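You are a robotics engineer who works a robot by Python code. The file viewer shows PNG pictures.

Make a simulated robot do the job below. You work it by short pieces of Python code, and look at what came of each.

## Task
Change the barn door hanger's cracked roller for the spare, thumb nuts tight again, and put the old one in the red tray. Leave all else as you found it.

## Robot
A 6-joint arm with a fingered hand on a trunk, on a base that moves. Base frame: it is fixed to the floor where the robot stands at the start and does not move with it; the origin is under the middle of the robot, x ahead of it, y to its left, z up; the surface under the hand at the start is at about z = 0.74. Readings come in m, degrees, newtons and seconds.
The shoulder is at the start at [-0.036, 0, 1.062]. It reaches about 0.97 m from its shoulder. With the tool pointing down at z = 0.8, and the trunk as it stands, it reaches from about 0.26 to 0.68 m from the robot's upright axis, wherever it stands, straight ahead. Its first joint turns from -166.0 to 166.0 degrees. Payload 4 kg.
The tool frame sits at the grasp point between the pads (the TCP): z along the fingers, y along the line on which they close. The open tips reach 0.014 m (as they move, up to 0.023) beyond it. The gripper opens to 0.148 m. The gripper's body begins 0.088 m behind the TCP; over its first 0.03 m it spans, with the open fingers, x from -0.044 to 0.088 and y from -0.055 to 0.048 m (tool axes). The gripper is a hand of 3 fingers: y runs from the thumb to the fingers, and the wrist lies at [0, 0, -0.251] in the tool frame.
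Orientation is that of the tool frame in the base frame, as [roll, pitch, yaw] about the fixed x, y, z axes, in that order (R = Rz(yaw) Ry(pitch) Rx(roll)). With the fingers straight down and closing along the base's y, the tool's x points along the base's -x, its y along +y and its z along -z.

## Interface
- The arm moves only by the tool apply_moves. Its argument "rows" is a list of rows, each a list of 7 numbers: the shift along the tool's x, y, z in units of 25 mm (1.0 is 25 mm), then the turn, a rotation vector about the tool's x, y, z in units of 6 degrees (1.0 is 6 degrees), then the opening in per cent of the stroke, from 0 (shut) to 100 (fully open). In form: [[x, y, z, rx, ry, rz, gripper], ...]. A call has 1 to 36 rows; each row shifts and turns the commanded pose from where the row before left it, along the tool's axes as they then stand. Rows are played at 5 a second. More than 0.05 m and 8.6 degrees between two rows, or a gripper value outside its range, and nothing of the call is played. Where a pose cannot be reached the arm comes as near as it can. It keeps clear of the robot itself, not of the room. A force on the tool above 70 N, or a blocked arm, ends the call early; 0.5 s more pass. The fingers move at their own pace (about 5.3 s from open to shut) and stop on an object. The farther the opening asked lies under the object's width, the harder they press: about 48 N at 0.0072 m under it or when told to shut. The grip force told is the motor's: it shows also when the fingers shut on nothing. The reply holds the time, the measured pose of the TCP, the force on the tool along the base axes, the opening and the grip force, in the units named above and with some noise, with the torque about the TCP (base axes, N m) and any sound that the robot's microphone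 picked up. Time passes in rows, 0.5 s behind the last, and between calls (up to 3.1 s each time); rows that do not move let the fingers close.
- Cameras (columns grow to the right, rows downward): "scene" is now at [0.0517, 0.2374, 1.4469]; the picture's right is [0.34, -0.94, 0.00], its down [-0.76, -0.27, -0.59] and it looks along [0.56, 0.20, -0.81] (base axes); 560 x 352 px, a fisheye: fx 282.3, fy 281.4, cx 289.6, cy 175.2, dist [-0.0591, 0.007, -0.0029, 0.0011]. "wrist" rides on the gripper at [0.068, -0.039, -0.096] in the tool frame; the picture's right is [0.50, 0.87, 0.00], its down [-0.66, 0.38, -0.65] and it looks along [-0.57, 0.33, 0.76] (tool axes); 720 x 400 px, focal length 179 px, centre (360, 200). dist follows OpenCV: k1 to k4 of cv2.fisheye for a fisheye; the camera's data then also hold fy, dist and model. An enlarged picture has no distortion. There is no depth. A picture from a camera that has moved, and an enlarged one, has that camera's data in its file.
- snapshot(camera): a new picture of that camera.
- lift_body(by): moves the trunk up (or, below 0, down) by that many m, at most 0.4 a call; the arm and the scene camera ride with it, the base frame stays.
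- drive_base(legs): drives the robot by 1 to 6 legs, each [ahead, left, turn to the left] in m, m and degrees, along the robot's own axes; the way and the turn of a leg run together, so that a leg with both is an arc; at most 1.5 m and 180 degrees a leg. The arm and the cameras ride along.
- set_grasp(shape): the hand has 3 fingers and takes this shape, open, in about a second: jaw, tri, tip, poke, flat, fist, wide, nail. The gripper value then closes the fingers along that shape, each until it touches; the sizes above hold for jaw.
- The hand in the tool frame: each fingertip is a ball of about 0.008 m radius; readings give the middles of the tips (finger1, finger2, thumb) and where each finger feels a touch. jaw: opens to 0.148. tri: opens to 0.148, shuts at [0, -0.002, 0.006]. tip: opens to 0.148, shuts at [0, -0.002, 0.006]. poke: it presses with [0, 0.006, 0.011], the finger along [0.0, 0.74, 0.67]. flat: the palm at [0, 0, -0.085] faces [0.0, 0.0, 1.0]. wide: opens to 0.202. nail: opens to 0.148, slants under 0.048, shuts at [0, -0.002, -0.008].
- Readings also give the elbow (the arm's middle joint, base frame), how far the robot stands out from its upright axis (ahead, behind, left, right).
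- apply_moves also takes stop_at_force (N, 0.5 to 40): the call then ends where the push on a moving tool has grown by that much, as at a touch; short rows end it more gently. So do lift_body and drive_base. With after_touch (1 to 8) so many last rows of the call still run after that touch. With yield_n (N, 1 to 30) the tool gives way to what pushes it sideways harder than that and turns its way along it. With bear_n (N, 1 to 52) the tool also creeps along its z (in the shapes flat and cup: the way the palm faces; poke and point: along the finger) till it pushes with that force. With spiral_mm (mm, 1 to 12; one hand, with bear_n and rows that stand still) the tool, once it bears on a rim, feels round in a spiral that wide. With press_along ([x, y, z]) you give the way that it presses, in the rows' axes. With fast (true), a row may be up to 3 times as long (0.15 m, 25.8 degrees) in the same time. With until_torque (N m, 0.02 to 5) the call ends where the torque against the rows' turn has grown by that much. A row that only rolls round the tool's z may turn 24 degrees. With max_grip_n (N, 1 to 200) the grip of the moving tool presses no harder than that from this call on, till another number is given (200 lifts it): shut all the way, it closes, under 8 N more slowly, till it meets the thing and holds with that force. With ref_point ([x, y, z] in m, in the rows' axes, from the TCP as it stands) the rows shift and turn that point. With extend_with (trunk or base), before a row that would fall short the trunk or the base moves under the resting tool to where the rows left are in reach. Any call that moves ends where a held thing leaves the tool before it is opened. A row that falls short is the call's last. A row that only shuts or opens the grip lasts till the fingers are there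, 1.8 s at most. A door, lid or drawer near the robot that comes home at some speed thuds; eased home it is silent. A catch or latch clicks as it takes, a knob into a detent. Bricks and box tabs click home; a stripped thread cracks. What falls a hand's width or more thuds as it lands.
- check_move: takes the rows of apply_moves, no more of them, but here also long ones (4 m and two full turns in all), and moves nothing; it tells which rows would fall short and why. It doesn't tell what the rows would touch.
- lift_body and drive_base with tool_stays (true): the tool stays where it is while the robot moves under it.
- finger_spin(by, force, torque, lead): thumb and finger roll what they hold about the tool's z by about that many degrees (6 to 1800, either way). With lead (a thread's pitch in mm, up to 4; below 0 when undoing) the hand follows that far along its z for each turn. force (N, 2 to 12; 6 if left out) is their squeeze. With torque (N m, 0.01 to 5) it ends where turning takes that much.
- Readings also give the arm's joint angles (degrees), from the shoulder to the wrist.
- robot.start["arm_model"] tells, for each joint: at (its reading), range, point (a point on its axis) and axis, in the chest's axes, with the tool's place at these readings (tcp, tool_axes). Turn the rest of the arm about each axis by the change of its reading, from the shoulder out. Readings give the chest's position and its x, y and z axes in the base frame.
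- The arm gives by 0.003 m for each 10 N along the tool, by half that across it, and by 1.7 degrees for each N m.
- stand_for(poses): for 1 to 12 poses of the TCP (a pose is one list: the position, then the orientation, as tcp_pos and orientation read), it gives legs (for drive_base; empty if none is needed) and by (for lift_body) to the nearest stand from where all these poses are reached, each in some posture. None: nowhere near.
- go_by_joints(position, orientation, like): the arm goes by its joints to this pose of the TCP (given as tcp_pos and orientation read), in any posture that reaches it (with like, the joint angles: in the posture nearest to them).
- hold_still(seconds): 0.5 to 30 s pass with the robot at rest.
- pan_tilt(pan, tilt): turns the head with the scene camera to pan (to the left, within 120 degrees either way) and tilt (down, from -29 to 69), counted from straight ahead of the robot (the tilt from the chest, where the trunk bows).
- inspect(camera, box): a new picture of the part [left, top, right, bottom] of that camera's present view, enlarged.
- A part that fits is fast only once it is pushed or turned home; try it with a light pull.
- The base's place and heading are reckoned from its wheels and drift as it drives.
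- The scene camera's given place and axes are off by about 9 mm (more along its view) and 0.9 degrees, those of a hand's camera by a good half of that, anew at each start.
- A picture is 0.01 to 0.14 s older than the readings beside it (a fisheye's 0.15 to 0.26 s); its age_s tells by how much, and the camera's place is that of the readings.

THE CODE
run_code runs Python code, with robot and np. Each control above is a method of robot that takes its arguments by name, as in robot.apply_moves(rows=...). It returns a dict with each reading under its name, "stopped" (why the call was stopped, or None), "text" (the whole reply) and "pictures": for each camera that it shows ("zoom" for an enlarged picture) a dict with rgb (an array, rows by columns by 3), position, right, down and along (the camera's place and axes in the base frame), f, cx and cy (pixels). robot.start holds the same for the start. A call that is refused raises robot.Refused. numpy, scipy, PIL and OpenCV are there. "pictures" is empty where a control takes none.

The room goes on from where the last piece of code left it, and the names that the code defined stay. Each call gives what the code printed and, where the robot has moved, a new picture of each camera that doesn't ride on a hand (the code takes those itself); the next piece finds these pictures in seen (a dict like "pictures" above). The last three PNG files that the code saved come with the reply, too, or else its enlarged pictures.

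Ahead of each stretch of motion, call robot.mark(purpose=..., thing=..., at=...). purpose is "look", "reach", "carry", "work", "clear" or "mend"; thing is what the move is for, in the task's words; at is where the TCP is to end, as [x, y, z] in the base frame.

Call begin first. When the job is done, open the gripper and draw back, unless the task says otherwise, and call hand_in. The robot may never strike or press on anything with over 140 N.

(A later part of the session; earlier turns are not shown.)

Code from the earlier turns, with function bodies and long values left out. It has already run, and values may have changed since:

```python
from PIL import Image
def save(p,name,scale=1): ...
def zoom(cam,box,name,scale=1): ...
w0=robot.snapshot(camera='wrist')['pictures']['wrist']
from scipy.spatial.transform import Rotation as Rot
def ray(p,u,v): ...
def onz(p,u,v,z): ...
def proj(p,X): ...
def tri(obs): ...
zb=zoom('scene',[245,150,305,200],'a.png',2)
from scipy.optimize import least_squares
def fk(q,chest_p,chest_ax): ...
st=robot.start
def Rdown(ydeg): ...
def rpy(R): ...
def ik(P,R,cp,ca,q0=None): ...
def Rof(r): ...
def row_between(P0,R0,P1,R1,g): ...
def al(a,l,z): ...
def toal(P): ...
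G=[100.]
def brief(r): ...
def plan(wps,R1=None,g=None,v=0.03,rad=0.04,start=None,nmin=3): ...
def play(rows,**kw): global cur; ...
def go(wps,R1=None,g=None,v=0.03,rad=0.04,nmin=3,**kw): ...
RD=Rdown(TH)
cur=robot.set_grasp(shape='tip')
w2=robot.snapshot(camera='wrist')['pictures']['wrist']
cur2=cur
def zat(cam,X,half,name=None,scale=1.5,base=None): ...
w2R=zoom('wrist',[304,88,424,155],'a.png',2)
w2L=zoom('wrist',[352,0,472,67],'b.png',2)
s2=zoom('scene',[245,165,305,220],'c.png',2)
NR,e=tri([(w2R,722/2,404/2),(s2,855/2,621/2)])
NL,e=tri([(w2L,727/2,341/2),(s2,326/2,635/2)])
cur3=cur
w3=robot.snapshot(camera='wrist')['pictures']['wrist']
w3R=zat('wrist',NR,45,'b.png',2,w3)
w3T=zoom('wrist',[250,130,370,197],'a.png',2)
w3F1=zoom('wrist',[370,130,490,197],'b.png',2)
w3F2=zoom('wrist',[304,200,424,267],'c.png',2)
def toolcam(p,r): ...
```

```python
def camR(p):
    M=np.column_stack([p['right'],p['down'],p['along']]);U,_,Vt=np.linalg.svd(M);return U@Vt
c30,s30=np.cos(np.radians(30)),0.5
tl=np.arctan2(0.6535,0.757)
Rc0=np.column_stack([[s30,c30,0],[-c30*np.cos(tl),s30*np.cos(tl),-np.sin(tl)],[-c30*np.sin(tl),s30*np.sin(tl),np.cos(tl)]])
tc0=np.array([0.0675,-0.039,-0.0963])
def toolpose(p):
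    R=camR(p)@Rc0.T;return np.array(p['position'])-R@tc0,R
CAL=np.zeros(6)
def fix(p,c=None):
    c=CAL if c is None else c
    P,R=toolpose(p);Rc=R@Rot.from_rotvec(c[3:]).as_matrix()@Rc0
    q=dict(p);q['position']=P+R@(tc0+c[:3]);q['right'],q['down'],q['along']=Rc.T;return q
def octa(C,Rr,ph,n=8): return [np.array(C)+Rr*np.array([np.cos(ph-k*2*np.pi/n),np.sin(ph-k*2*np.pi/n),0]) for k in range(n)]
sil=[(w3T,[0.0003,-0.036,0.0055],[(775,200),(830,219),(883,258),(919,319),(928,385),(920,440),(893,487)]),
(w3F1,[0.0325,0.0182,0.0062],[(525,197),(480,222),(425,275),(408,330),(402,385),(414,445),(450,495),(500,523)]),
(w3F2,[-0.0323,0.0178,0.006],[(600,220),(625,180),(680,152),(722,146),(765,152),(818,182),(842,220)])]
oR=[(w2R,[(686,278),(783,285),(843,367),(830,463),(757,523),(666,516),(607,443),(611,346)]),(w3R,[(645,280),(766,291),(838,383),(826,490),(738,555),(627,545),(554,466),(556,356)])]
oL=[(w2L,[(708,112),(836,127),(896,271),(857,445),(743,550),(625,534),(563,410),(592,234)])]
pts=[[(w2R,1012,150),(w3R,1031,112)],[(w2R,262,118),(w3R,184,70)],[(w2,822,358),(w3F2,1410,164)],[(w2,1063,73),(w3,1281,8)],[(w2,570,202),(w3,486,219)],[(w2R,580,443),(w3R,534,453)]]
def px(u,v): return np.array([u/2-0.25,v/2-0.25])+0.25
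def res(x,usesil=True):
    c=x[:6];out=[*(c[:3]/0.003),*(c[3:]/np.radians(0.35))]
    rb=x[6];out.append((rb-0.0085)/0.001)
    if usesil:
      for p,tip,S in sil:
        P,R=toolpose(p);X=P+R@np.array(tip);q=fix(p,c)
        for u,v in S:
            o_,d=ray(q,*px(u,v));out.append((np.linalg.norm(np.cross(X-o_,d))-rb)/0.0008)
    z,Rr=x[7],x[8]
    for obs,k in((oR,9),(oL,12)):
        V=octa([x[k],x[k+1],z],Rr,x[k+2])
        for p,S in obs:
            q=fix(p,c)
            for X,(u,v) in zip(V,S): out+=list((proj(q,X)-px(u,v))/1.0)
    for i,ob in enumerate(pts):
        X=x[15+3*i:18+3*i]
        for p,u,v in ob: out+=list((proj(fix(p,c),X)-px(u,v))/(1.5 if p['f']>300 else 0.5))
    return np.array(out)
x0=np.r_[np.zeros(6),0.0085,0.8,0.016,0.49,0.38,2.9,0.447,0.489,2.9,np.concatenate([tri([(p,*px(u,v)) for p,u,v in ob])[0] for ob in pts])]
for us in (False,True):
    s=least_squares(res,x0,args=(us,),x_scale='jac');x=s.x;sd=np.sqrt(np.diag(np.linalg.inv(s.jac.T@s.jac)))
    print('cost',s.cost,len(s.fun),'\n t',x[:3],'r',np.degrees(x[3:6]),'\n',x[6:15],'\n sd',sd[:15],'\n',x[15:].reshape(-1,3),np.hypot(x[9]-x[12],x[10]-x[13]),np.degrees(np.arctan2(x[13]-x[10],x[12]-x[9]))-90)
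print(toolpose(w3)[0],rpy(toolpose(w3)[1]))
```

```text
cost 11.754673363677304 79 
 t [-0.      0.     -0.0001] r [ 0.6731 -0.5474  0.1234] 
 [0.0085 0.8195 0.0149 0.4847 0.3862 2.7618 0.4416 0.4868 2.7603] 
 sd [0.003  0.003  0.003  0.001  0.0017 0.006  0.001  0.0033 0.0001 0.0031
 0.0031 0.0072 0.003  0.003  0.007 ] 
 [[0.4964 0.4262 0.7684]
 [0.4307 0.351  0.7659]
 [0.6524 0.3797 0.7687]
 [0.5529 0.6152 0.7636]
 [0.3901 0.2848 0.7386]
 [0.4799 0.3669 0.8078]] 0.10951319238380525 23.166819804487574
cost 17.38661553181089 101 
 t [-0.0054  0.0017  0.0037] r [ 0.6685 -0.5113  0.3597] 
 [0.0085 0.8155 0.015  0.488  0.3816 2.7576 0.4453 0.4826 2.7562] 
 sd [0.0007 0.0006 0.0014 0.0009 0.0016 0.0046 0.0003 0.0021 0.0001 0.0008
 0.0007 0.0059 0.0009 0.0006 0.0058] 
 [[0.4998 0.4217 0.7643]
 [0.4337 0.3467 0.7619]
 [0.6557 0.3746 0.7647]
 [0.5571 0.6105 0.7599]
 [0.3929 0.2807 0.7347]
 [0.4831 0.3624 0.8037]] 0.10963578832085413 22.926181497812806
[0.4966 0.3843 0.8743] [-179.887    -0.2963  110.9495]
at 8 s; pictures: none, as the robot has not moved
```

```python
CAL=x[:6].copy();XB=x.copy()
NR=np.array([x[9],x[10],x[7]]);NL=np.array([x[12],x[13],x[7]])
def zon(p,u,v,xy):
    o_,d=ray(p,u,v);t=np.dot(np.array(xy[:2])-o_[:2],d[:2])/np.dot(d[:2],d[:2]);X=o_+t*d;return round(X[2],4),round(np.linalg.norm(X[:2]-xy[:2]),4)
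V=octa(NR,x[8],x[11]);q=fix(w3R)
print('nut bottom',zon(q,649/2,249/2,V[0]),zon(q,764/2,260/2,V[1]))
qT=fix(w3T)
print('stud top',zon(qT,1269/2,165/2,NR))
zs=zon(qT,1269/2,165/2,NR)[0]
print('stud dia',np.linalg.norm(onz(qT,1230/2,168/2,zs)-onz(qT,1308/2,168/2,zs)),'hole flats',np.linalg.norm(onz(qT,1214/2,188/2,NR[2])-onz(qT,1322/2,194/2,NR[2])))
def circ(p,S,z):
    Q=np.array([onz(p,u/2,v/2,z)[:2] for u,v in S]);s=np.linalg.lstsq(np.c_[2*Q,np.ones(len(Q))],(Q**2).sum(1),rcond=None)[0]
    r_=np.sqrt(s[2]+s[0]**2+s[1]**2);return np.r_[s[:2],z],round(r_,5),round(np.std(np.linalg.norm(Q-s[:2],axis=1)),5)
for z in (0.785,0.79,0.795,0.8): print('roller',circ(q,[(446,290),(470,430),(540,515),(720,564),(850,520),(920,440),(953,310),(930,200),(690,62),(560,100)],z))
qL=fix(w2L)
for z in (0.805,):
    a,b=onz(qL,707/2,38/2,z),onz(qL,910/2,210/2,z);c=onz(q,534/2,453/2,z);print(a,b,np.linalg.norm(a-b),np.linalg.norm(a-c))
# scene check of vertical sizes
def vz(p,u,v0,v1,z):
    X=onz(p,u/2,v0/2,z);return z-zon(p,u/2,v1/2,X)[0]
print('nut h',vz(zb,852,681,709,0.8),'strap t',vz(s2,750,706,722,0.79))
```

```text
nut bottom (np.float64(0.8069), np.float64(0.0)) (np.float64(0.8069), np.float64(0.0001))
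stud top (np.float64(0.8109), np.float64(0.0))
stud dia 0.005932063454065453 hole flats 0.008035665525056022
roller (array([0.4901, 0.3792, 0.785 ]), np.float64(0.02936), np.float64(0.00033))
roller (array([0.4887, 0.3805, 0.79  ]), np.float64(0.02855), np.float64(0.00033))
roller (array([0.4874, 0.3819, 0.795 ]), np.float64(0.02775), np.float64(0.00032))
roller (array([0.486 , 0.3833, 0.8   ]), np.float64(0.02694), np.float64(0.00031))
[0.4279 0.4926 0.805 ] [0.4492 0.5016 0.805 ] 0.023108836673862102 0.14084756705578858
nut h 0.009300000000000086 strap t 0.00660000000000005
at 8 s; pictures: none, as the robot has not moved
```

```python
TH=22.9
A_=np.array([np.cos(np.radians(TH)),np.sin(np.radians(TH)),0]);L_=np.array([-A_[1],A_[0],0])
RD=Rdown(TH);RR=Rdown(TH-30);RL=Rdown(TH+30)
def snap():
    global W,TP
    W=robot.snapshot(camera='wrist')['pictures']['wrist'];TP=toolpose(W);return W
def go(wps,R1=None,g=None,v=0.03,rad=0.04,nmin=3,**kw):
    snap();r=play(plan(wps,R1,g,v,rad,start=TP,nmin=nmin),**kw);snap();print('  pose',TP[0],rpy(TP[1]).round(2),'err mm',((TP[0]-np.array(wps[-1]))*1000).round(1));return r
go([[NR[0],NR[1],0.838]],RR,g=28,v=0.01)
print(cur['fingertips']);cur4=cur
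w4=W; save(w4,'a.png',2)
w4R=zat('wrist',NR,45,'b.png',2,fix(w4))
s4=zoom('scene',[265,175,315,220],'c.png',2)
```

```text
{'time': 9.1, 'tcp_pos': [0.4868, 0.3812, 0.8366], 'orientation': [-179.8, 0.3, 83.1], 'wrist_force': [-0.1, 0.0, -0.3], 'wrist_torque': [0.0, 0.04, -0.02], 'grip_width': 0.0419, 'grasp_force': 0.1, 'stopped': None}
  pose [0.4872 0.3798 0.8384] [-179.89    0.36   83.06] err mm [-0.8 -1.8  0.4]
[[0.0247, 0.0141, 0.0054], [-0.0256, 0.0141, 0.0054], [-0.0001, -0.0294, 0.0059]]
at 9 s; pictures: scene, a.png, b.png, c.png
```

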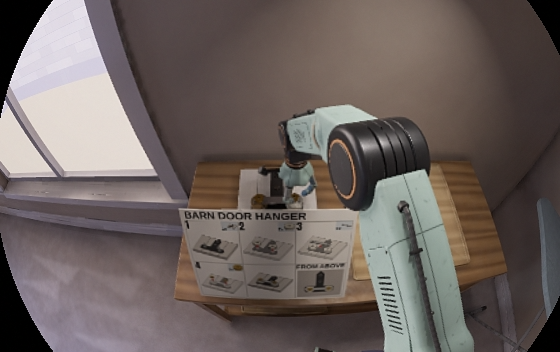

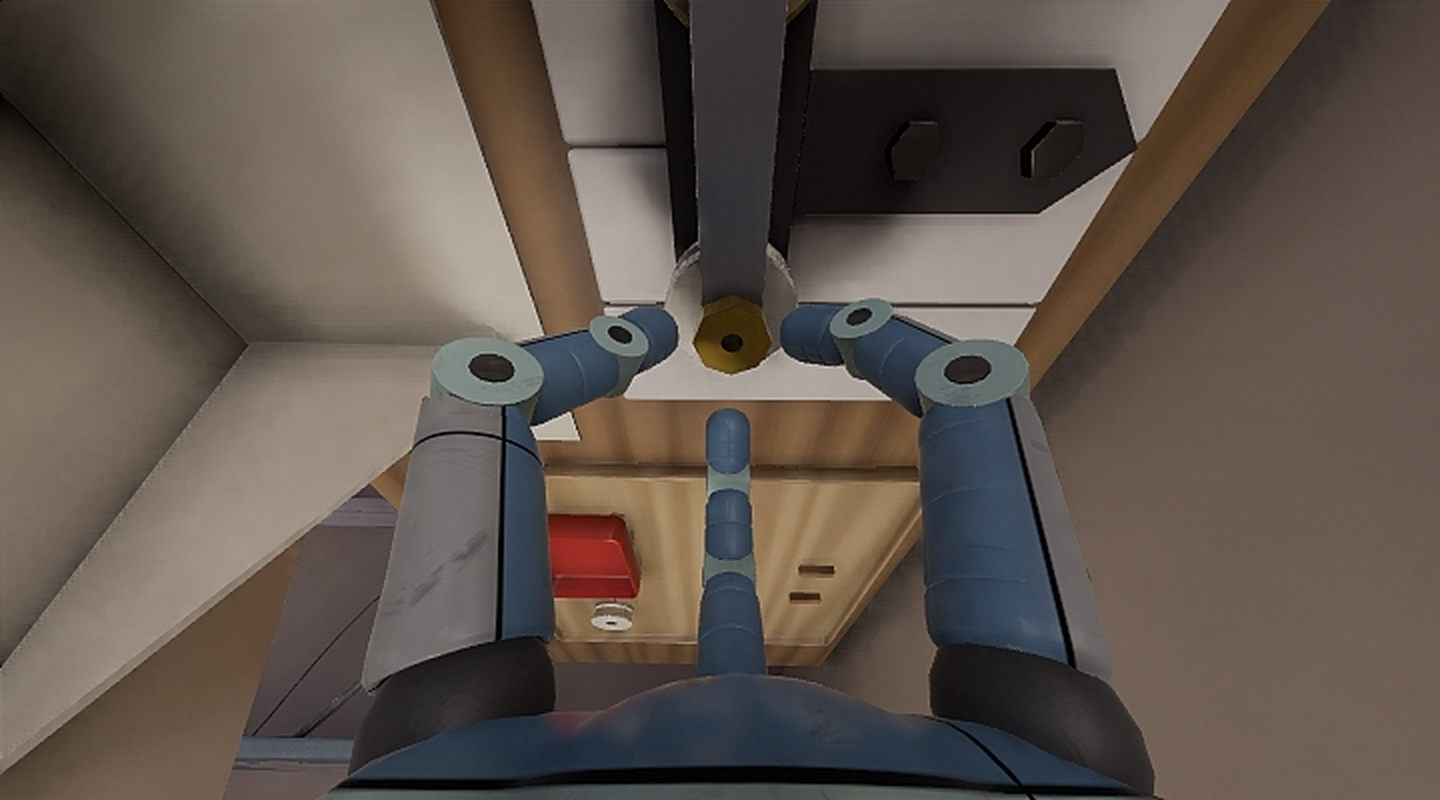

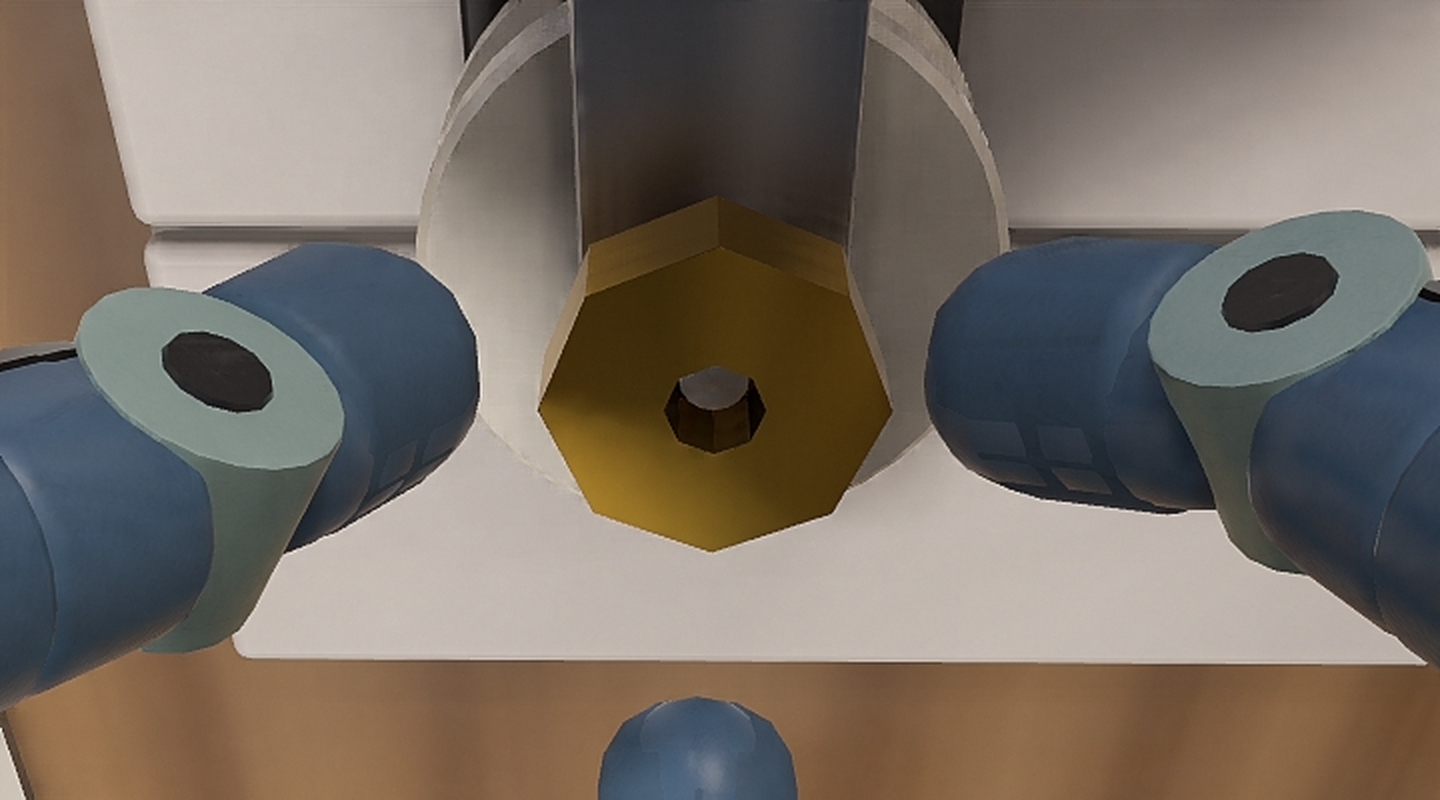

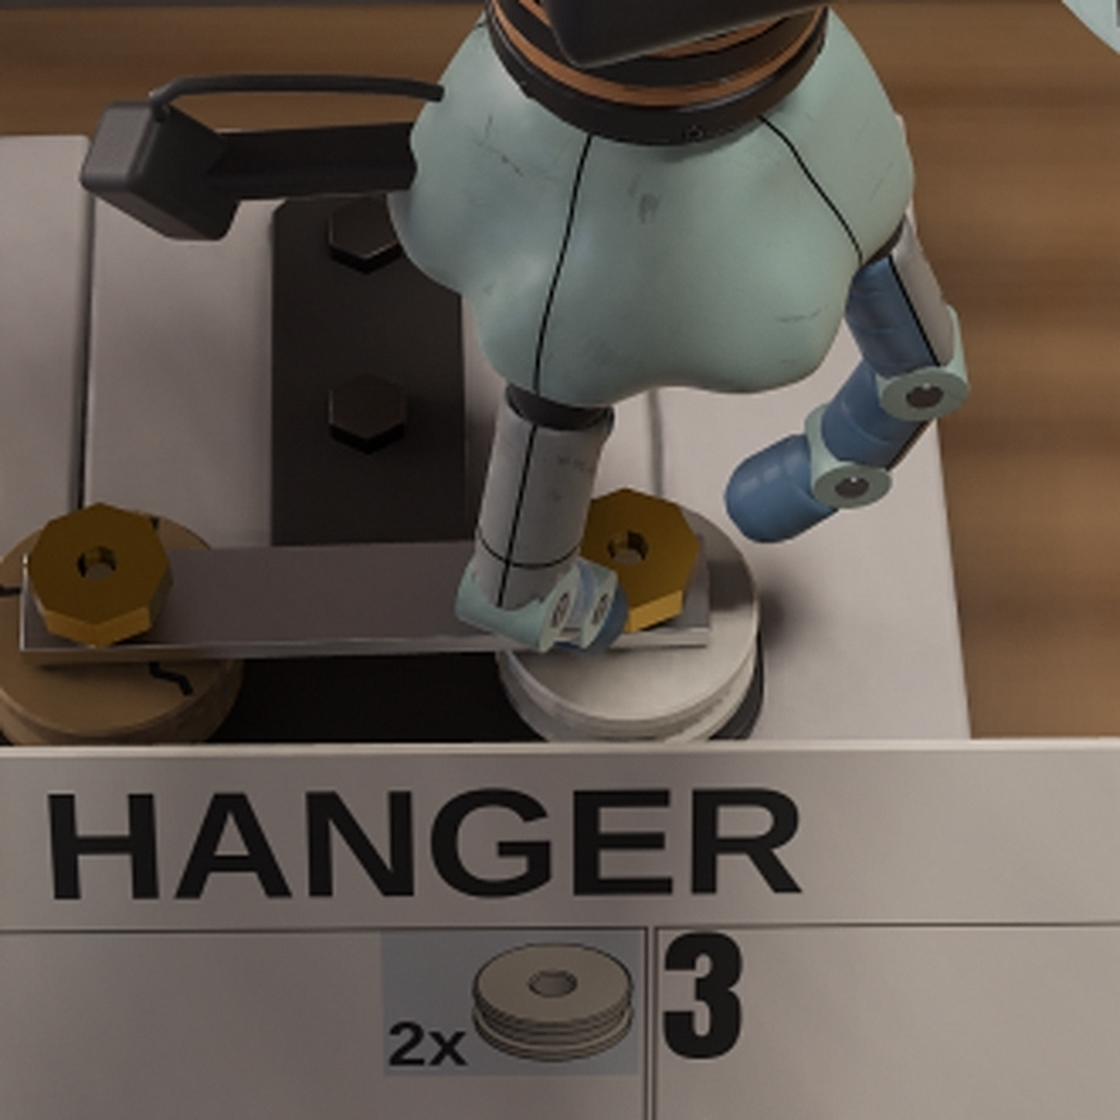

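```python
snap();print(TP[0],rpy(TP[1]))
print(robot.check_move(rows=[[0,0,0,0,0,0,28]])['text'])
print([ (TP[0]+TP[1]@np.array(t)) for t in cur['fingertips']])
oR.append((w4R,[(584,296),(719,246),(849,296),(892,410),(833,513),(712,552),(593,512),(538,409)]))
pts[1].append((w4R,153,227));pts[2].append((w4R,1428,665));pts[0].append((w4,797,213))
sil+=[(w4R,[0,-0.0291,0.0057],[(365,246),(408,260),(447,290),(473,335),(480,385),(472,420),(455,450)]),
(w4R,[0.025,0.0143,0.0057],[(1010,251),(975,272),(938,308),(927,355),(926,400),(945,450),(985,483)]),
(w4R,[-0.0253,0.0143,0.0057],[(603,757),(627,720),(665,701),(698,696),(735,702),(770,722),(792,755)])]
s=least_squares(res,x,x_scale='jac');x=s.x;sd=np.sqrt(np.diag(np.linalg.inv(s.jac.T@s.jac)))
print('cost',s.cost,len(s.fun),'\n t',x[:3],'r',np.degrees(x[3:6]),'\n',x[6:15],'\n sd',sd[:15],'\n',x[15:].reshape(-1,3),np.hypot(x[9]-x[12],x[10]-x[13]),np.degrees(np.arctan2(x[13]-x[10],x[12]-x[9]))-90)
print(s.fun.round(1))
```

```text
[0.4872 0.3798 0.8384] [-179.8895    0.3586   83.0559]
every row is in reach
fingertips at the last pose, as now bent (base frame): [[0.504, 0.405, 0.832], [0.498, 0.355, 0.832], [0.458, 0.385, 0.832]]
[array([0.5042, 0.4026, 0.8329]), array([0.4981, 0.3527, 0.8332]), array([0.458 , 0.3832, 0.8326])]
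cost 3774.2189905378127 144 
 t [ 0.0002 -0.0041 -0.0065] r [ 0.4181 -0.9566 -0.1705] 
 [0.0078 0.8193 0.0156 0.4851 0.3823 2.7673 0.4399 0.4855 2.7661] 
 sd [0.0003 0.0004 0.0006 0.0009 0.0012 0.0037 0.0001 0.0006 0.0001 0.0002
 0.0003 0.0047 0.0004 0.0003 0.005 ] 
 [[0.5001 0.4232 0.7556]
 [0.4288 0.3461 0.7651]
 [0.5935 0.3814 0.8106]
 [0.5487 0.612  0.7717]
 [0.3889 0.2824 0.7462]
 [0.4789 0.3633 0.8104]] 0.11270356269355801 23.656029203985156
[  0.1  -1.4  -2.2   1.2  -2.7  -0.5  -0.7   4.1   2.   -0.5  -3.2  -5.
  -4.4  -2.6   2.9   2.    1.   -0.3  -0.8  -0.7  -0.2   0.3   1.9   0.1
  -2.7  -3.6  -3.1  -0.8   1.    2.5   0.8  -0.8  -2.   -2.1  -1.6  -0.6
   2.8   2.4   2.5   1.6   1.5   1.7   1.6   2.9   1.5  -0.3  -1.1  -1.2
  -0.5   0.5   0.    0.8   1.1   2.1   1.1   1.1   1.    2.3   0.5   2.5
  -0.1   1.9  -1.2   1.9  -0.    0.5   2.4   2.8   2.    2.9   2.5   1.9
   1.1   1.7   2.4   0.9   4.2   1.2   3.2   1.9   3.3   2.5  -2.   -0.7
  -4.4  -0.2  -4.8  -0.2  -4.9  -1.6  -4.8  -3.2  -3.2  -3.8  -1.9  -3.5
  -2.   -2.1  -0.9  -1.7   1.3  -0.7   1.9  -0.2   0.3   0.7   1.    1.4
  -0.2   2.3  -2.    0.2  -1.4  -1.1   0.3   1.1   0.6   0.6  -1.8  -1.4
  -1.5  -1.9   1.7  -0.2   0.7   1.9 -21.1 -20.5 -45.6 -26.5  56.1  14.5
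  -0.6  -1.8   0.3   1.   -0.1  -0.8   0.1   0.5  -0.6  -0.4   0.6   0.4]
at 9 s; pictures: scene
```

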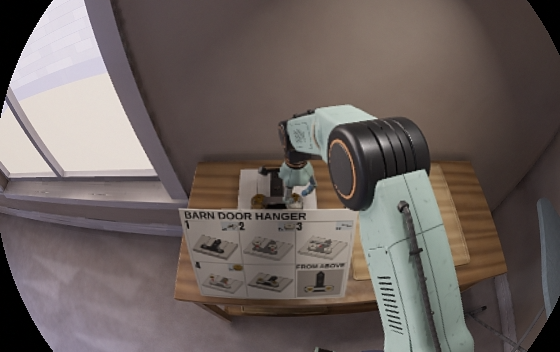

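```python
pts[2].pop()
s=least_squares(res,XB,x_scale='jac');x=s.x;sd=np.sqrt(np.diag(np.linalg.inv(s.jac.T@s.jac)))
print('cost',s.cost,len(s.fun),'\n t',x[:3],'r',np.degrees(x[3:6]),'\n',x[6:15],'\n sd',sd[:15],'\n',x[15:].reshape(-1,3),np.hypot(x[9]-x[12],x[10]-x[13]),np.degrees(np.arctan2(x[13]-x[10],x[12]-x[9]))-90)
print(s.fun.round(1))
def nutfit(p,S,Rr=0.015,c=None,X0=None):
    q=fix(p,c);z0=0.81 if X0 is None else X0[2]
    Q=np.array([onz(q,u/2,v/2,z0) for u,v in S]);C=Q.mean(0)
    f=lambda y:np.concatenate([proj(q,X)-np.array(uv)/2 for X,uv in zip(octa(y[:3],Rr,y[3]),S)])
    s=least_squares(f,np.r_[C,np.arctan2(*(Q[0]-C)[1::-1])],x_scale='jac');return s.x[:3],round(np.degrees(s.x[3]),1),round(np.abs(s.fun).max(),1)
for c in (CAL,x[:6]):
    for p,S in oR+oL: print(nutfit(p,S,c=c))
```

```text
cost 35.0722021618441 142 
 t [-0.0054  0.0011  0.0032] r [ 0.6782 -0.4818  0.1508] 
 [0.0088 0.8184 0.0148 0.4869 0.3822 2.7618 0.4443 0.4821 2.7598] 
 sd [0.0003 0.0003 0.0006 0.0009 0.0012 0.0039 0.0002 0.0006 0.0001 0.0002
 0.0002 0.0049 0.0004 0.0003 0.0052] 
 [[0.4982 0.4219 0.7695]
 [0.4333 0.347  0.7632]
 [0.6552 0.3752 0.7653]
 [0.556  0.611  0.7601]
 [0.3929 0.2806 0.7353]
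 [0.4826 0.3627 0.805 ]] 0.10855085821093514 23.12808533605555
[-1.8  0.4  1.1  1.9 -1.4  0.4  0.3  0.1 -0.4 -0.8 -1.3 -1.7 -1.5 -1.3
 -0.  -0.1  0.1 -0.3 -0.3 -0.   0.1 -0.1 -0.7 -0.7 -1.2 -1.  -0.5  0.4
  0.7 -0.4 -0.4 -0.2 -0.   0.2  0.3  0.4  0.5  0.7  1.3  0.9  1.   1.1
  0.6  0.6  0.9  0.6  0.6  0.7  0.9  0.6  0.1 -0.3  0.3  0.8 -0.1 -0.7
 -0.   0.   0.1 -0.1  0.1 -0.7 -0.5 -0.3  0.7 -1.  -0.8  0.5 -0.6  0.7
  0.4  0.3 -1.   1.   0.   0.7  1.2  1.  -0.3  1.1 -0.3  0.8 -0.3 -0.9
 -0.7 -1.2  0.6 -0.4  0.9  0.  -0.  -0.  -0.1 -0.  -0.2 -0.3 -1.  -0.4
 -0.7  0.5  0.   1.4  0.1  0.3 -0.9 -0.5  1.  -0.9  0.9  0.1 -0.3 -0.8
  0.  -0.3 -0.9  1.   1.2  0.1 -1.  -0.9  0.  -0.4 -0.3 -0.9  0.9  1.
 -1.3  0.5  0.5 -0.2 -0.2 -0.6  0.1  0.4  0.   0.1 -0.  -0.1  0.1  0.1
 -0.1 -0.1]
(array([0.4883, 0.3814, 0.8142]), np.float64(158.3), np.float64(0.9))
(array([0.488 , 0.3816, 0.8154]), np.float64(157.8), np.float64(1.1))
(array([0.488 , 0.3805, 0.8155]), np.float64(158.1), np.float64(0.7))
(array([0.4453, 0.4827, 0.815 ]), np.float64(157.9), np.float64(1.0))
(array([0.4879, 0.3814, 0.8146]), np.float64(158.5), np.float64(0.9))
(array([0.4876, 0.3815, 0.8158]), np.float64(158.0), np.float64(1.1))
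(array([0.4876, 0.3807, 0.8159]), np.float64(158.3), np.float64(0.7))
(array([0.4446, 0.4826, 0.8155]), np.float64(158.1), np.float64(1.0))
at 9 s; pictures: none, as the robot has not moved
```

```python
CAL=x[:6].copy();XB=x.copy()
NR=np.array([0.4876,0.3812,0.816]);NL=np.array([0.4446,0.4824,0.816])
go([[NR[0],NR[1],0.8195]],RR,g=26,v=0.006)
print(robot.check_move(rows=[[0,0,0,0,0,0,26]])['text'],[ (TP[0]+TP[1]@np.array(t)) for t in cur['fingertips']])
w5R=zat('wrist',NR,45,'a.png',2,fix(W))
```

```text
{'time': 10.2, 'tcp_pos': [0.4877, 0.3844, 0.8194], 'orientation': [179.9, -0.4, 83.2], 'wrist_force': [-0.5, -0.7, 0.0], 'wrist_torque': [0.0, -0.05, 0.03], 'grip_width': 0.0368, 'grasp_force': 0.1, 'stopped': None}
  pose [0.4875 0.384  0.82  ] [179.87  -0.33  83.22] err mm [-0.1  2.8  0.5]
every row is in reach
fingertips at the last pose, as now bent (base frame): [[0.503, 0.404, 0.813], [0.497, 0.359, 0.813], [0.46, 0.386, 0.813]] [array([0.5032, 0.4057, 0.8145]), array([0.4975, 0.3595, 0.8137]), array([0.4618, 0.3882, 0.814 ])]
at 10 s; pictures: scene, a.png
```

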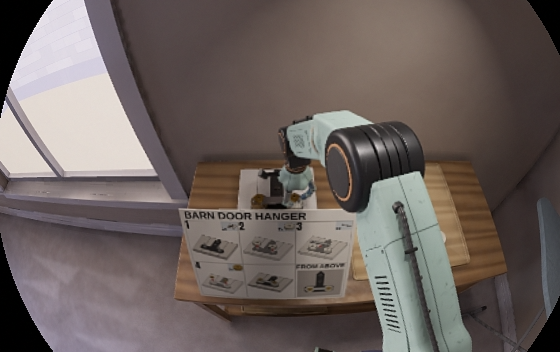

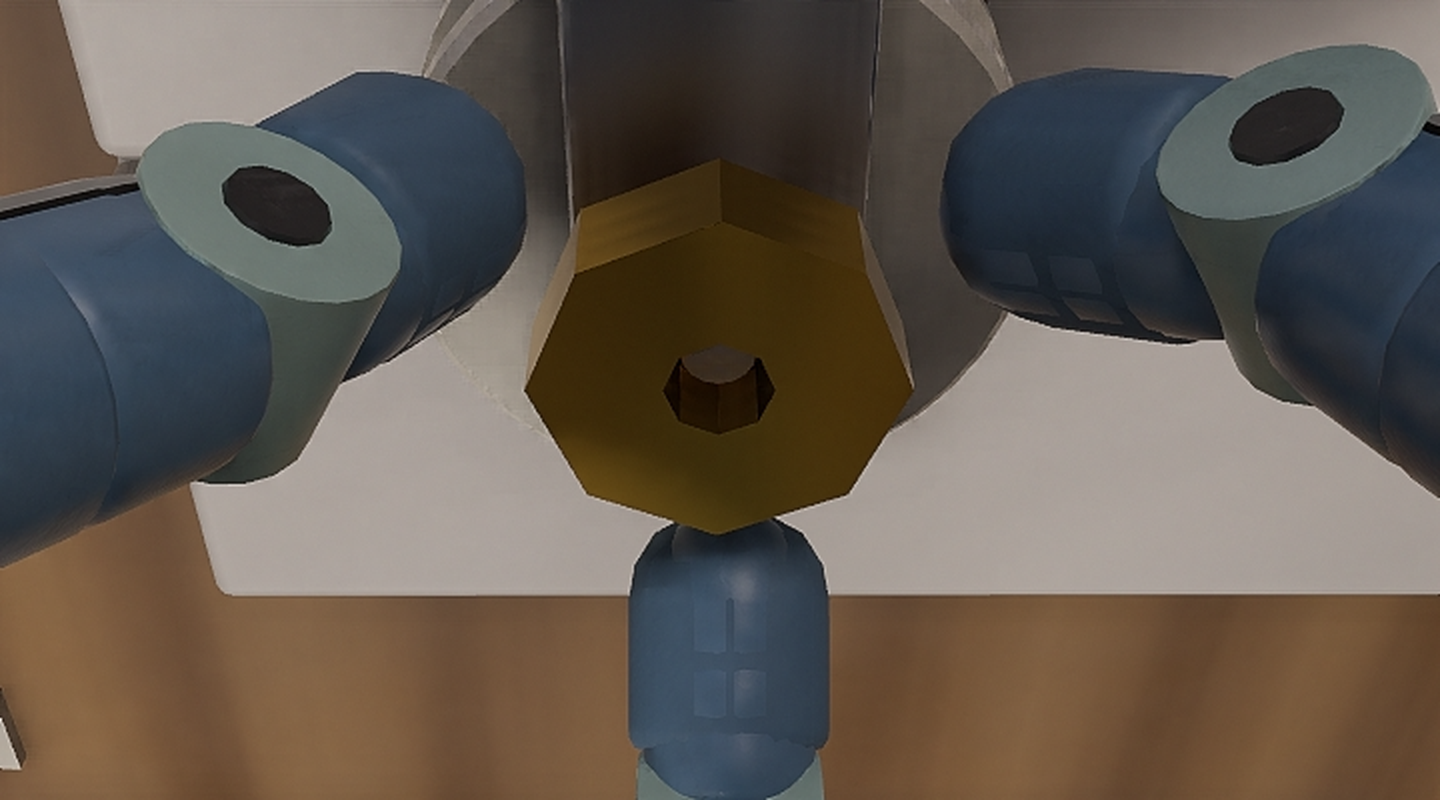

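```python
import re,ast
rng=np.random.default_rng(0)
def cmdpose(n=10):
    D=[]
    for i in range(n):
        d=rng.uniform(-0.25,0.25,3);d[2]=-abs(d[2]);w=np.array([rng.uniform(-60,60),rng.uniform(-60,60),rng.uniform(-170,170)])
        t=robot.check_move(rows=[[*map(float,d/0.025),*map(float,w/6),G[0]]])['text']
        T=np.array(ast.literal_eval(re.search(r'\(base frame\): (\[\[.*?\]\])',t).group(1)));D.append((d,Rot.from_rotvec(np.radians(w)).as_matrix(),T))
    def f(y):
        R=Rot.from_rotvec(y[3:6]).as_matrix()@TP[1];tips=y[6:].reshape(3,3)
        return np.concatenate([(y[:3]+R@d+tips@(R@Rw).T-T).ravel() for d,Rw,T in D])
    s=least_squares(f,np.r_[TP[0],0,0,0,np.ravel(cur['fingertips'])])
    R=Rot.from_rotvec(s.x[3:6]).as_matrix()@TP[1]
    print('cmd',s.x[:3],rpy(R).round(2),'tips',s.x[6:],'rms',round(s.fun.std(),5));return s.x[:3],R
import time;t0=time.time()
CMD=cmdpose();print(time.time()-t0)
S5=[(574,273),(720,222),(866,273),(914,388),(849,494),(718,534),(587,494),(524,389)]
print(nutfit(w5R,S5))
snap();print(TP[0],rpy(TP[1]))
```

```text
cmd [0.487  0.3831 0.8193] [179.99  -0.32  82.88] tips [ 0.0229  0.0129  0.006  -0.023   0.0133  0.0061  0.     -0.0271  0.0061] rms 0.00025
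2.6024866104125977
(array([0.4872, 0.3818, 0.8156]), np.float64(158.5), np.float64(0.8))
[0.4875 0.384  0.82  ] [179.8735  -0.3287  83.2193]
at 10 s; pictures: scene
```

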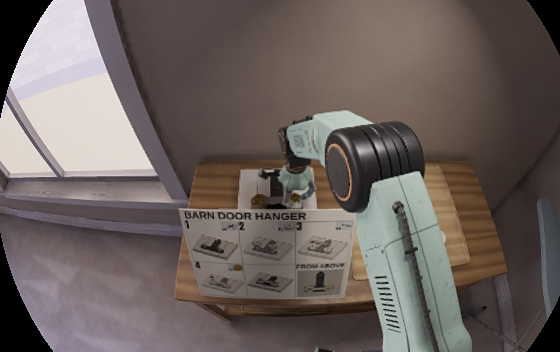

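```python
def adv(C,rows):
    P,R=C
    for r_ in rows:
        P=P+R@(np.array(r_[:3])*0.025);R=R@Rot.from_rotvec(np.radians(np.array(r_[3:6])*6)).as_matrix()
    return P,R
def extra(r):
    for ln in r['text'].split('\n'):
        if not ln.startswith(('time','tcp_pos','orientation','wrist_','grip_width','grasp_force','shape','joint','elbow','trunk','robot x','stands','chest','head')): print('  ',ln)
def play(rows,**kw):
    global cur,CMD
    cur=robot.apply_moves(rows=rows,**kw);G[0]=rows[-1][6];brief(cur);extra(cur);snap()
    if cur['stopped'] or any(k in kw for k in('bear_n','yield_n','stop_at_force','until_torque')): CMD=cmdpose()
    else: CMD=adv(CMD,rows)
    print('  pose',TP[0],rpy(TP[1]).round(2),'meas-cmd mm',((TP[0]-CMD[0])*1000).round(1))
    return cur
def go(wps,R1=None,g=None,v=0.03,rad=0.04,nmin=3,tail=0,**kw):
    rows=plan(wps,R1,g,v,rad,start=CMD,nmin=nmin);rows+=[[0,0,0,0,0,0,rows[-1][6]]]*tail
    return play(rows,**kw)
def spin(**kw):
    global cur,CMD
    cur=robot.finger_spin(**kw);brief(cur);extra(cur);snap();CMD=cmdpose();print('  pose',TP[0],rpy(TP[1]).round(2));return cur
robot.mark(purpose='work',thing='right thumb nut',at=[0.487,0.381,0.82])
go([[0.4869,0.3811,0.8193]],RR,g=0,nmin=2,tail=2,max_grip_n=8)
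w6R=zat('wrist',NR,45,'a.png',2,fix(W))
spin(by=-180,force=10,lead=-1.25)
w7R=zat('wrist',NR,45,'b.png',2,fix(W))
s7=zoom('scene',[265,175,315,220],'c.png',2)
```

```text
{'time': 11.5, 'tcp_pos': [0.4884, 0.3828, 0.819], 'orientation': [-180.0, -0.1, 82.9], 'wrist_force': [-0.6, 1.4, -0.2], 'wrist_torque': [0.01, 0.05, 0.06], 'grip_width': 0.0242, 'grasp_force': 5.3, 'stopped': None}
   mean force: [-0.32, 0.44, 0.21]
   fingertips: [[0.0178, 0.0102, 0.0061], [-0.0154, 0.0091, 0.0059], [-0.0006, -0.0196, 0.0059]]
   touch: [[0.0132, 0.0071, 0.0067], [-0.0111, 0.0059, 0.0055], [0.0013, -0.0151, 0.0062]]
  pose [0.4861 0.3827 0.8186] [-180.     -0.06   82.78] meas-cmd mm [-0.8  1.6 -0.7]
{'time': 20.6, 'tcp_pos': [0.4847, 0.3861, 0.8207], 'orientation': [179.9, -0.1, -97.3], 'wrist_force': [0.2, 0.4, -0.6], 'wrist_torque': [0.01, 0.02, -0.03], 'grip_width': 0.0314, 'grasp_force': 0.1, 'stopped': None}
   mean force: [0.31, 0.07, -0.28]
   fingertips: [[0.0212, 0.0114, 0.0054], [-0.0197, 0.0121, 0.0059], [0.0004, -0.024, 0.0061]]
   fingers rolled: -180.0
   strokes: 2
cmd [0.4852 0.3857 0.8204] [179.89  -0.22 -97.17] tips [ 0.0209  0.0122  0.0062 -0.0199  0.0118  0.0059  0.0002 -0.0239  0.006 ] rms 0.00024
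  pose [0.4855 0.3864 0.8203] [179.82  -0.1  -97.29]
at 21 s; pictures: scene, a.png, b.png, c.png
```

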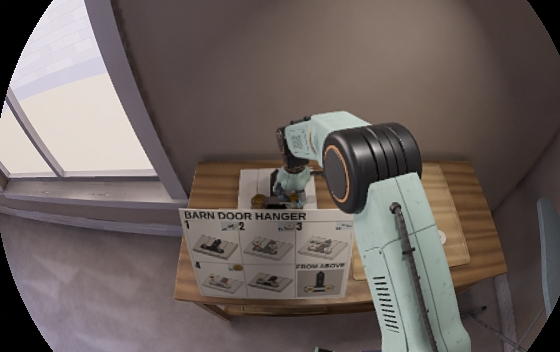

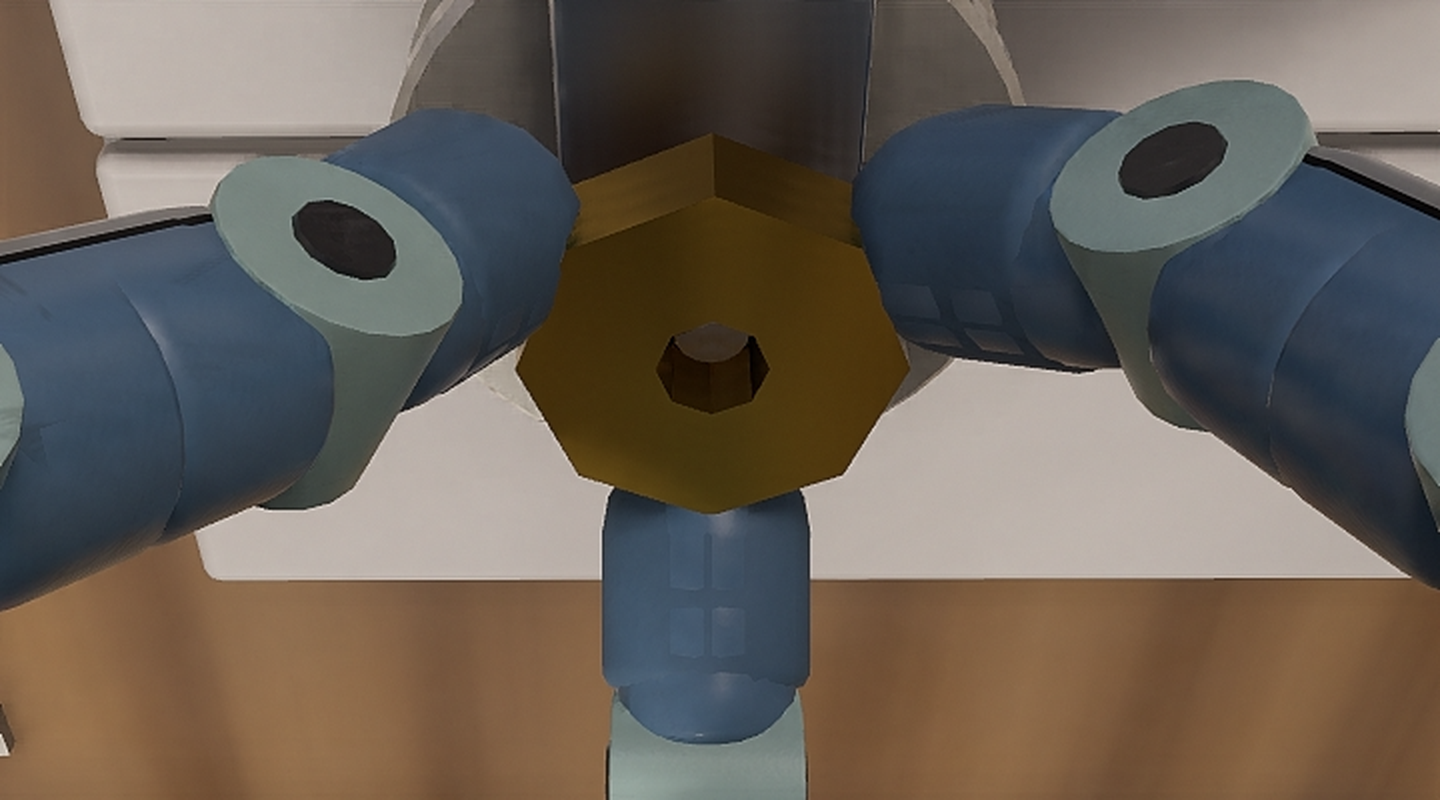

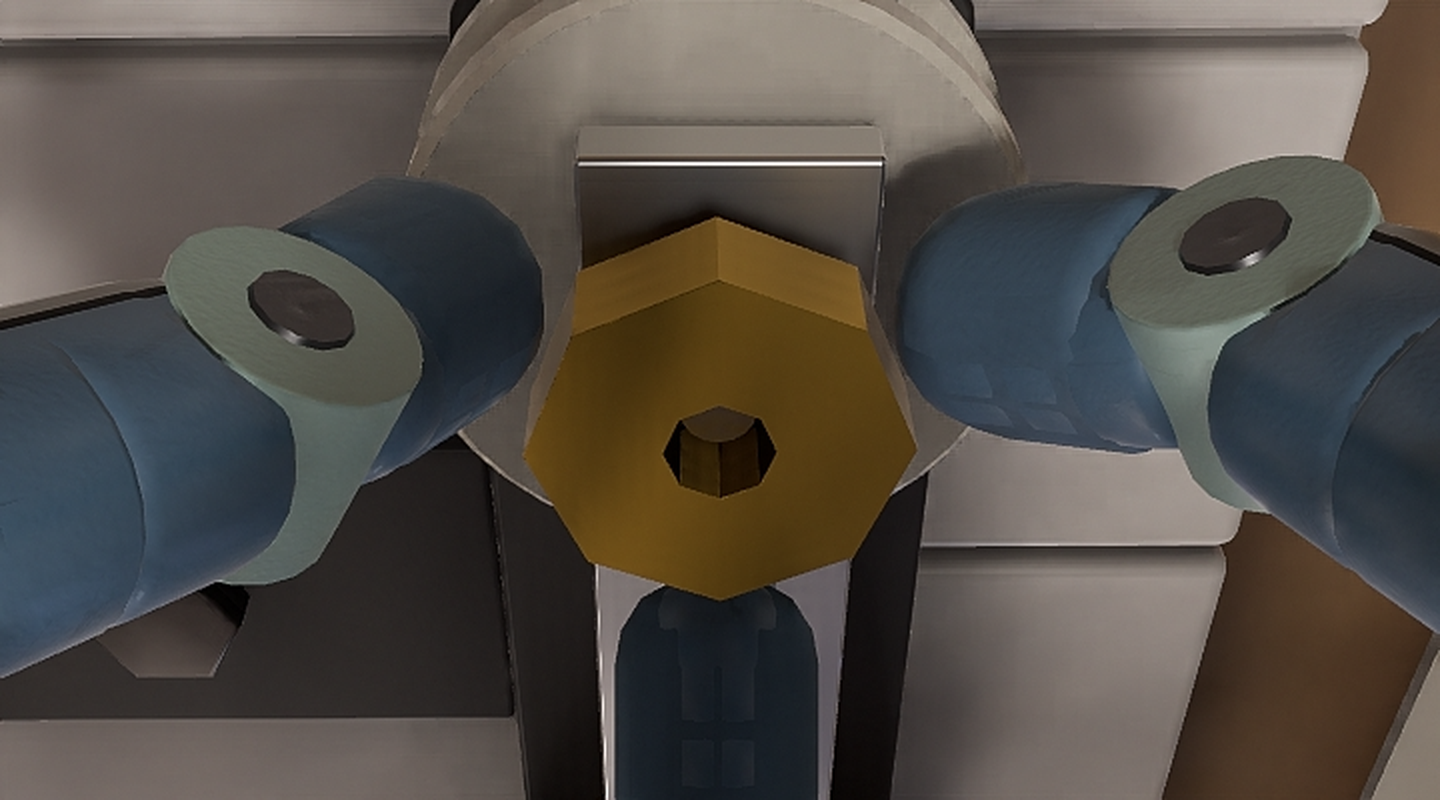

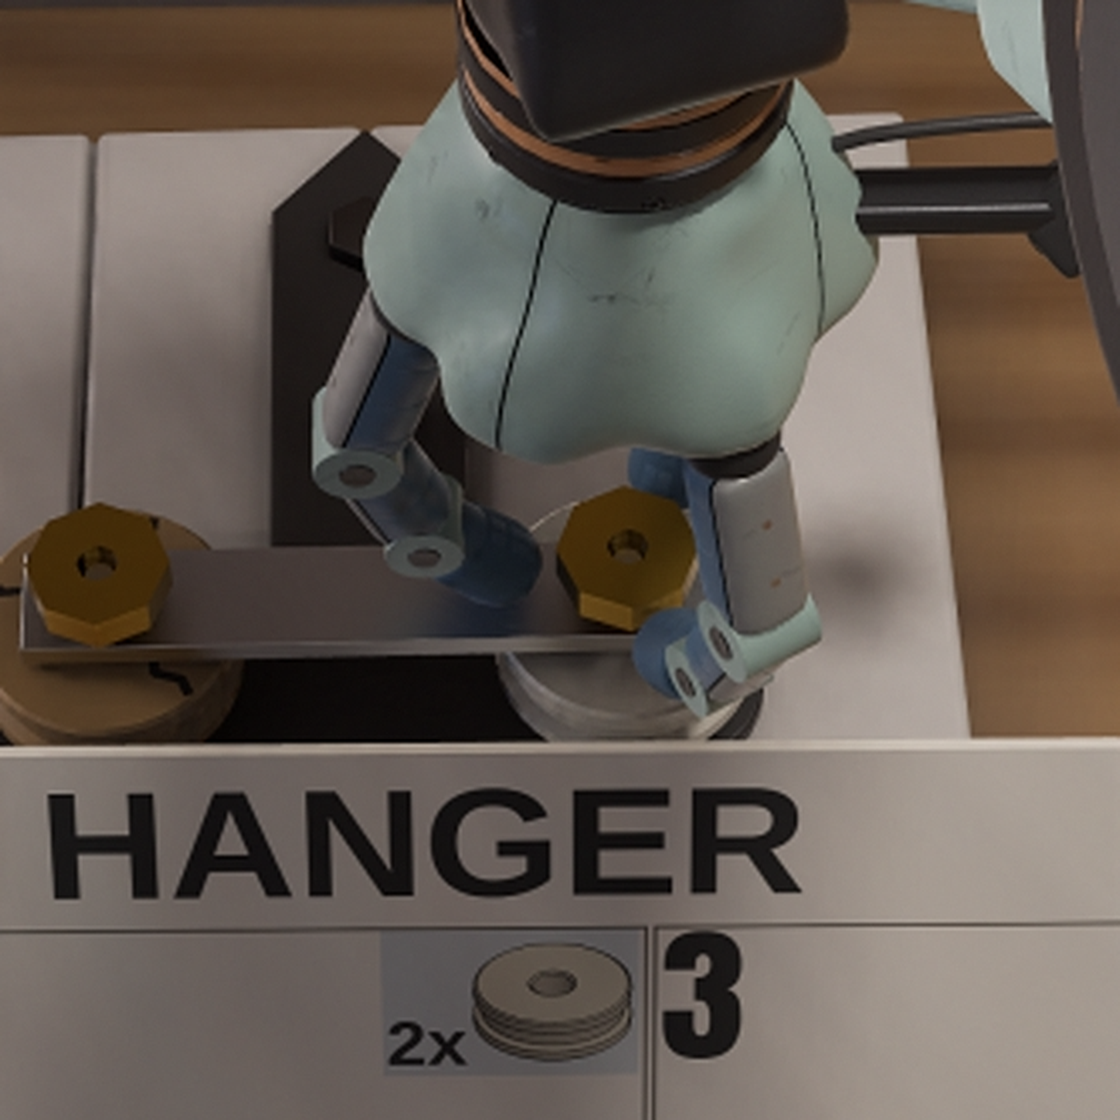

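```python
print(cur['text'])
S6=[(564,249),(714,196),(863,248),(910,368),(844,475),(712,515),(580,475),(515,370)]
S7=[(570,333),(718,280),(866,329),(917,449),(853,558),(721,601),(589,561),(523,453)]
for p,S,st_ in ((w5R,S5,(719,383)),(w6R,S6,(712,362)),(w7R,S7,(720,442))):
    C,ph,e=nutfit(p,S);q=fix(p);d=C-q['position'];d[2]=0;d/=np.linalg.norm(d)
    P,R=toolpose(p)
    print(C,ph,e,'in tool',R.T@(C-P),'stud depth',C[2]-zon(q,st_[0]/2,st_[1]/2,C+0.003*d)[0])
q=fix(w7R);C=nutfit(w7R,S7)[0]
E=C-0.015*L_
print('strap end top/bottom',zon(q,730/2,162/2,E),zon(q,730/2,125/2,E))
for z in (0.802,0.804,0.806):
    a,b=onz(q,577/2,162/2,z),onz(q,886/2,162/2,z);print(z,toal(a-C),toal(b-C))
print('nut bottom',zon(q,717/2,217/2,C-0.015*L_))
a=np.asarray(s4['rgb'])[230:340,260:370];b=np.asarray(s7['rgb'])[230:340,260:370]
Image.fromarray(np.hstack([a,b])).resize((1540,770),Image.LANCZOS).save('a.png')
```

```text
time: 20.6
tcp_pos: [0.4847, 0.3861, 0.8207]
orientation: [179.9, -0.1, -97.3]
wrist_force: [0.2, 0.4, -0.6]
mean force: [0.31, 0.07, -0.28]
wrist_torque: [0.01, 0.02, -0.03]
grip_width: 0.0314
grasp_force: 0.1
shape: tip
fingertips: [[0.0212, 0.0114, 0.0054], [-0.0197, 0.0121, 0.0059], [0.0004, -0.024, 0.0061]]
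joint angles: [-37.8, 61.8, 0.0, 69.9, -3.6, 45.1, -132.4]
elbow: [0.2751, 0.2144, 1.2893]
trunk travel left (down, up): [-0.314, 0.003]
robot x, y, heading: [-0.0001, -0.0008, 0.0]
stands out: [0.552, 0.26, 0.449, 0.26]
chest position: [-0.0374, -0.0012, 1.1673]
chest axes: [[0.9973, 0.0, -0.0734], [0.0, 1.0, 0.0], [0.0734, 0.0, 0.9973]]
head pan, tilt: [19.8, 53.7]
fingers rolled: -180.0
strokes: 2
[0.4872 0.3818 0.8156] 158.5 0.8 in tool [-0.0022 -0.      0.0044] stud depth 0.004872431350441353
[0.4862 0.383  0.815 ] 158.4 0.5 in tool [0.0002 0.0001 0.0037] stud depth 0.004850630770846021
[0.4857 0.3857 0.8159] -21.0 0.9 in tool [ 0.0006 -0.0003  0.0044] stud depth 0.005361351850611706
strap end top/bottom (np.float64(0.7982), np.float64(0.0008)) (np.float64(0.7917), np.float64(0.0009))
0.802 [ 0.0108 -0.0169 -0.0139] [-0.0125 -0.0169 -0.0139]
0.804 [ 0.0107 -0.0179 -0.0119] [-0.0122 -0.0179 -0.0119]
0.806 [ 0.0105 -0.0189 -0.0099] [-0.012  -0.0189 -0.0099]
nut bottom (np.float64(0.807), np.float64(0.0003))
at 21 s; pictures: a.png
```

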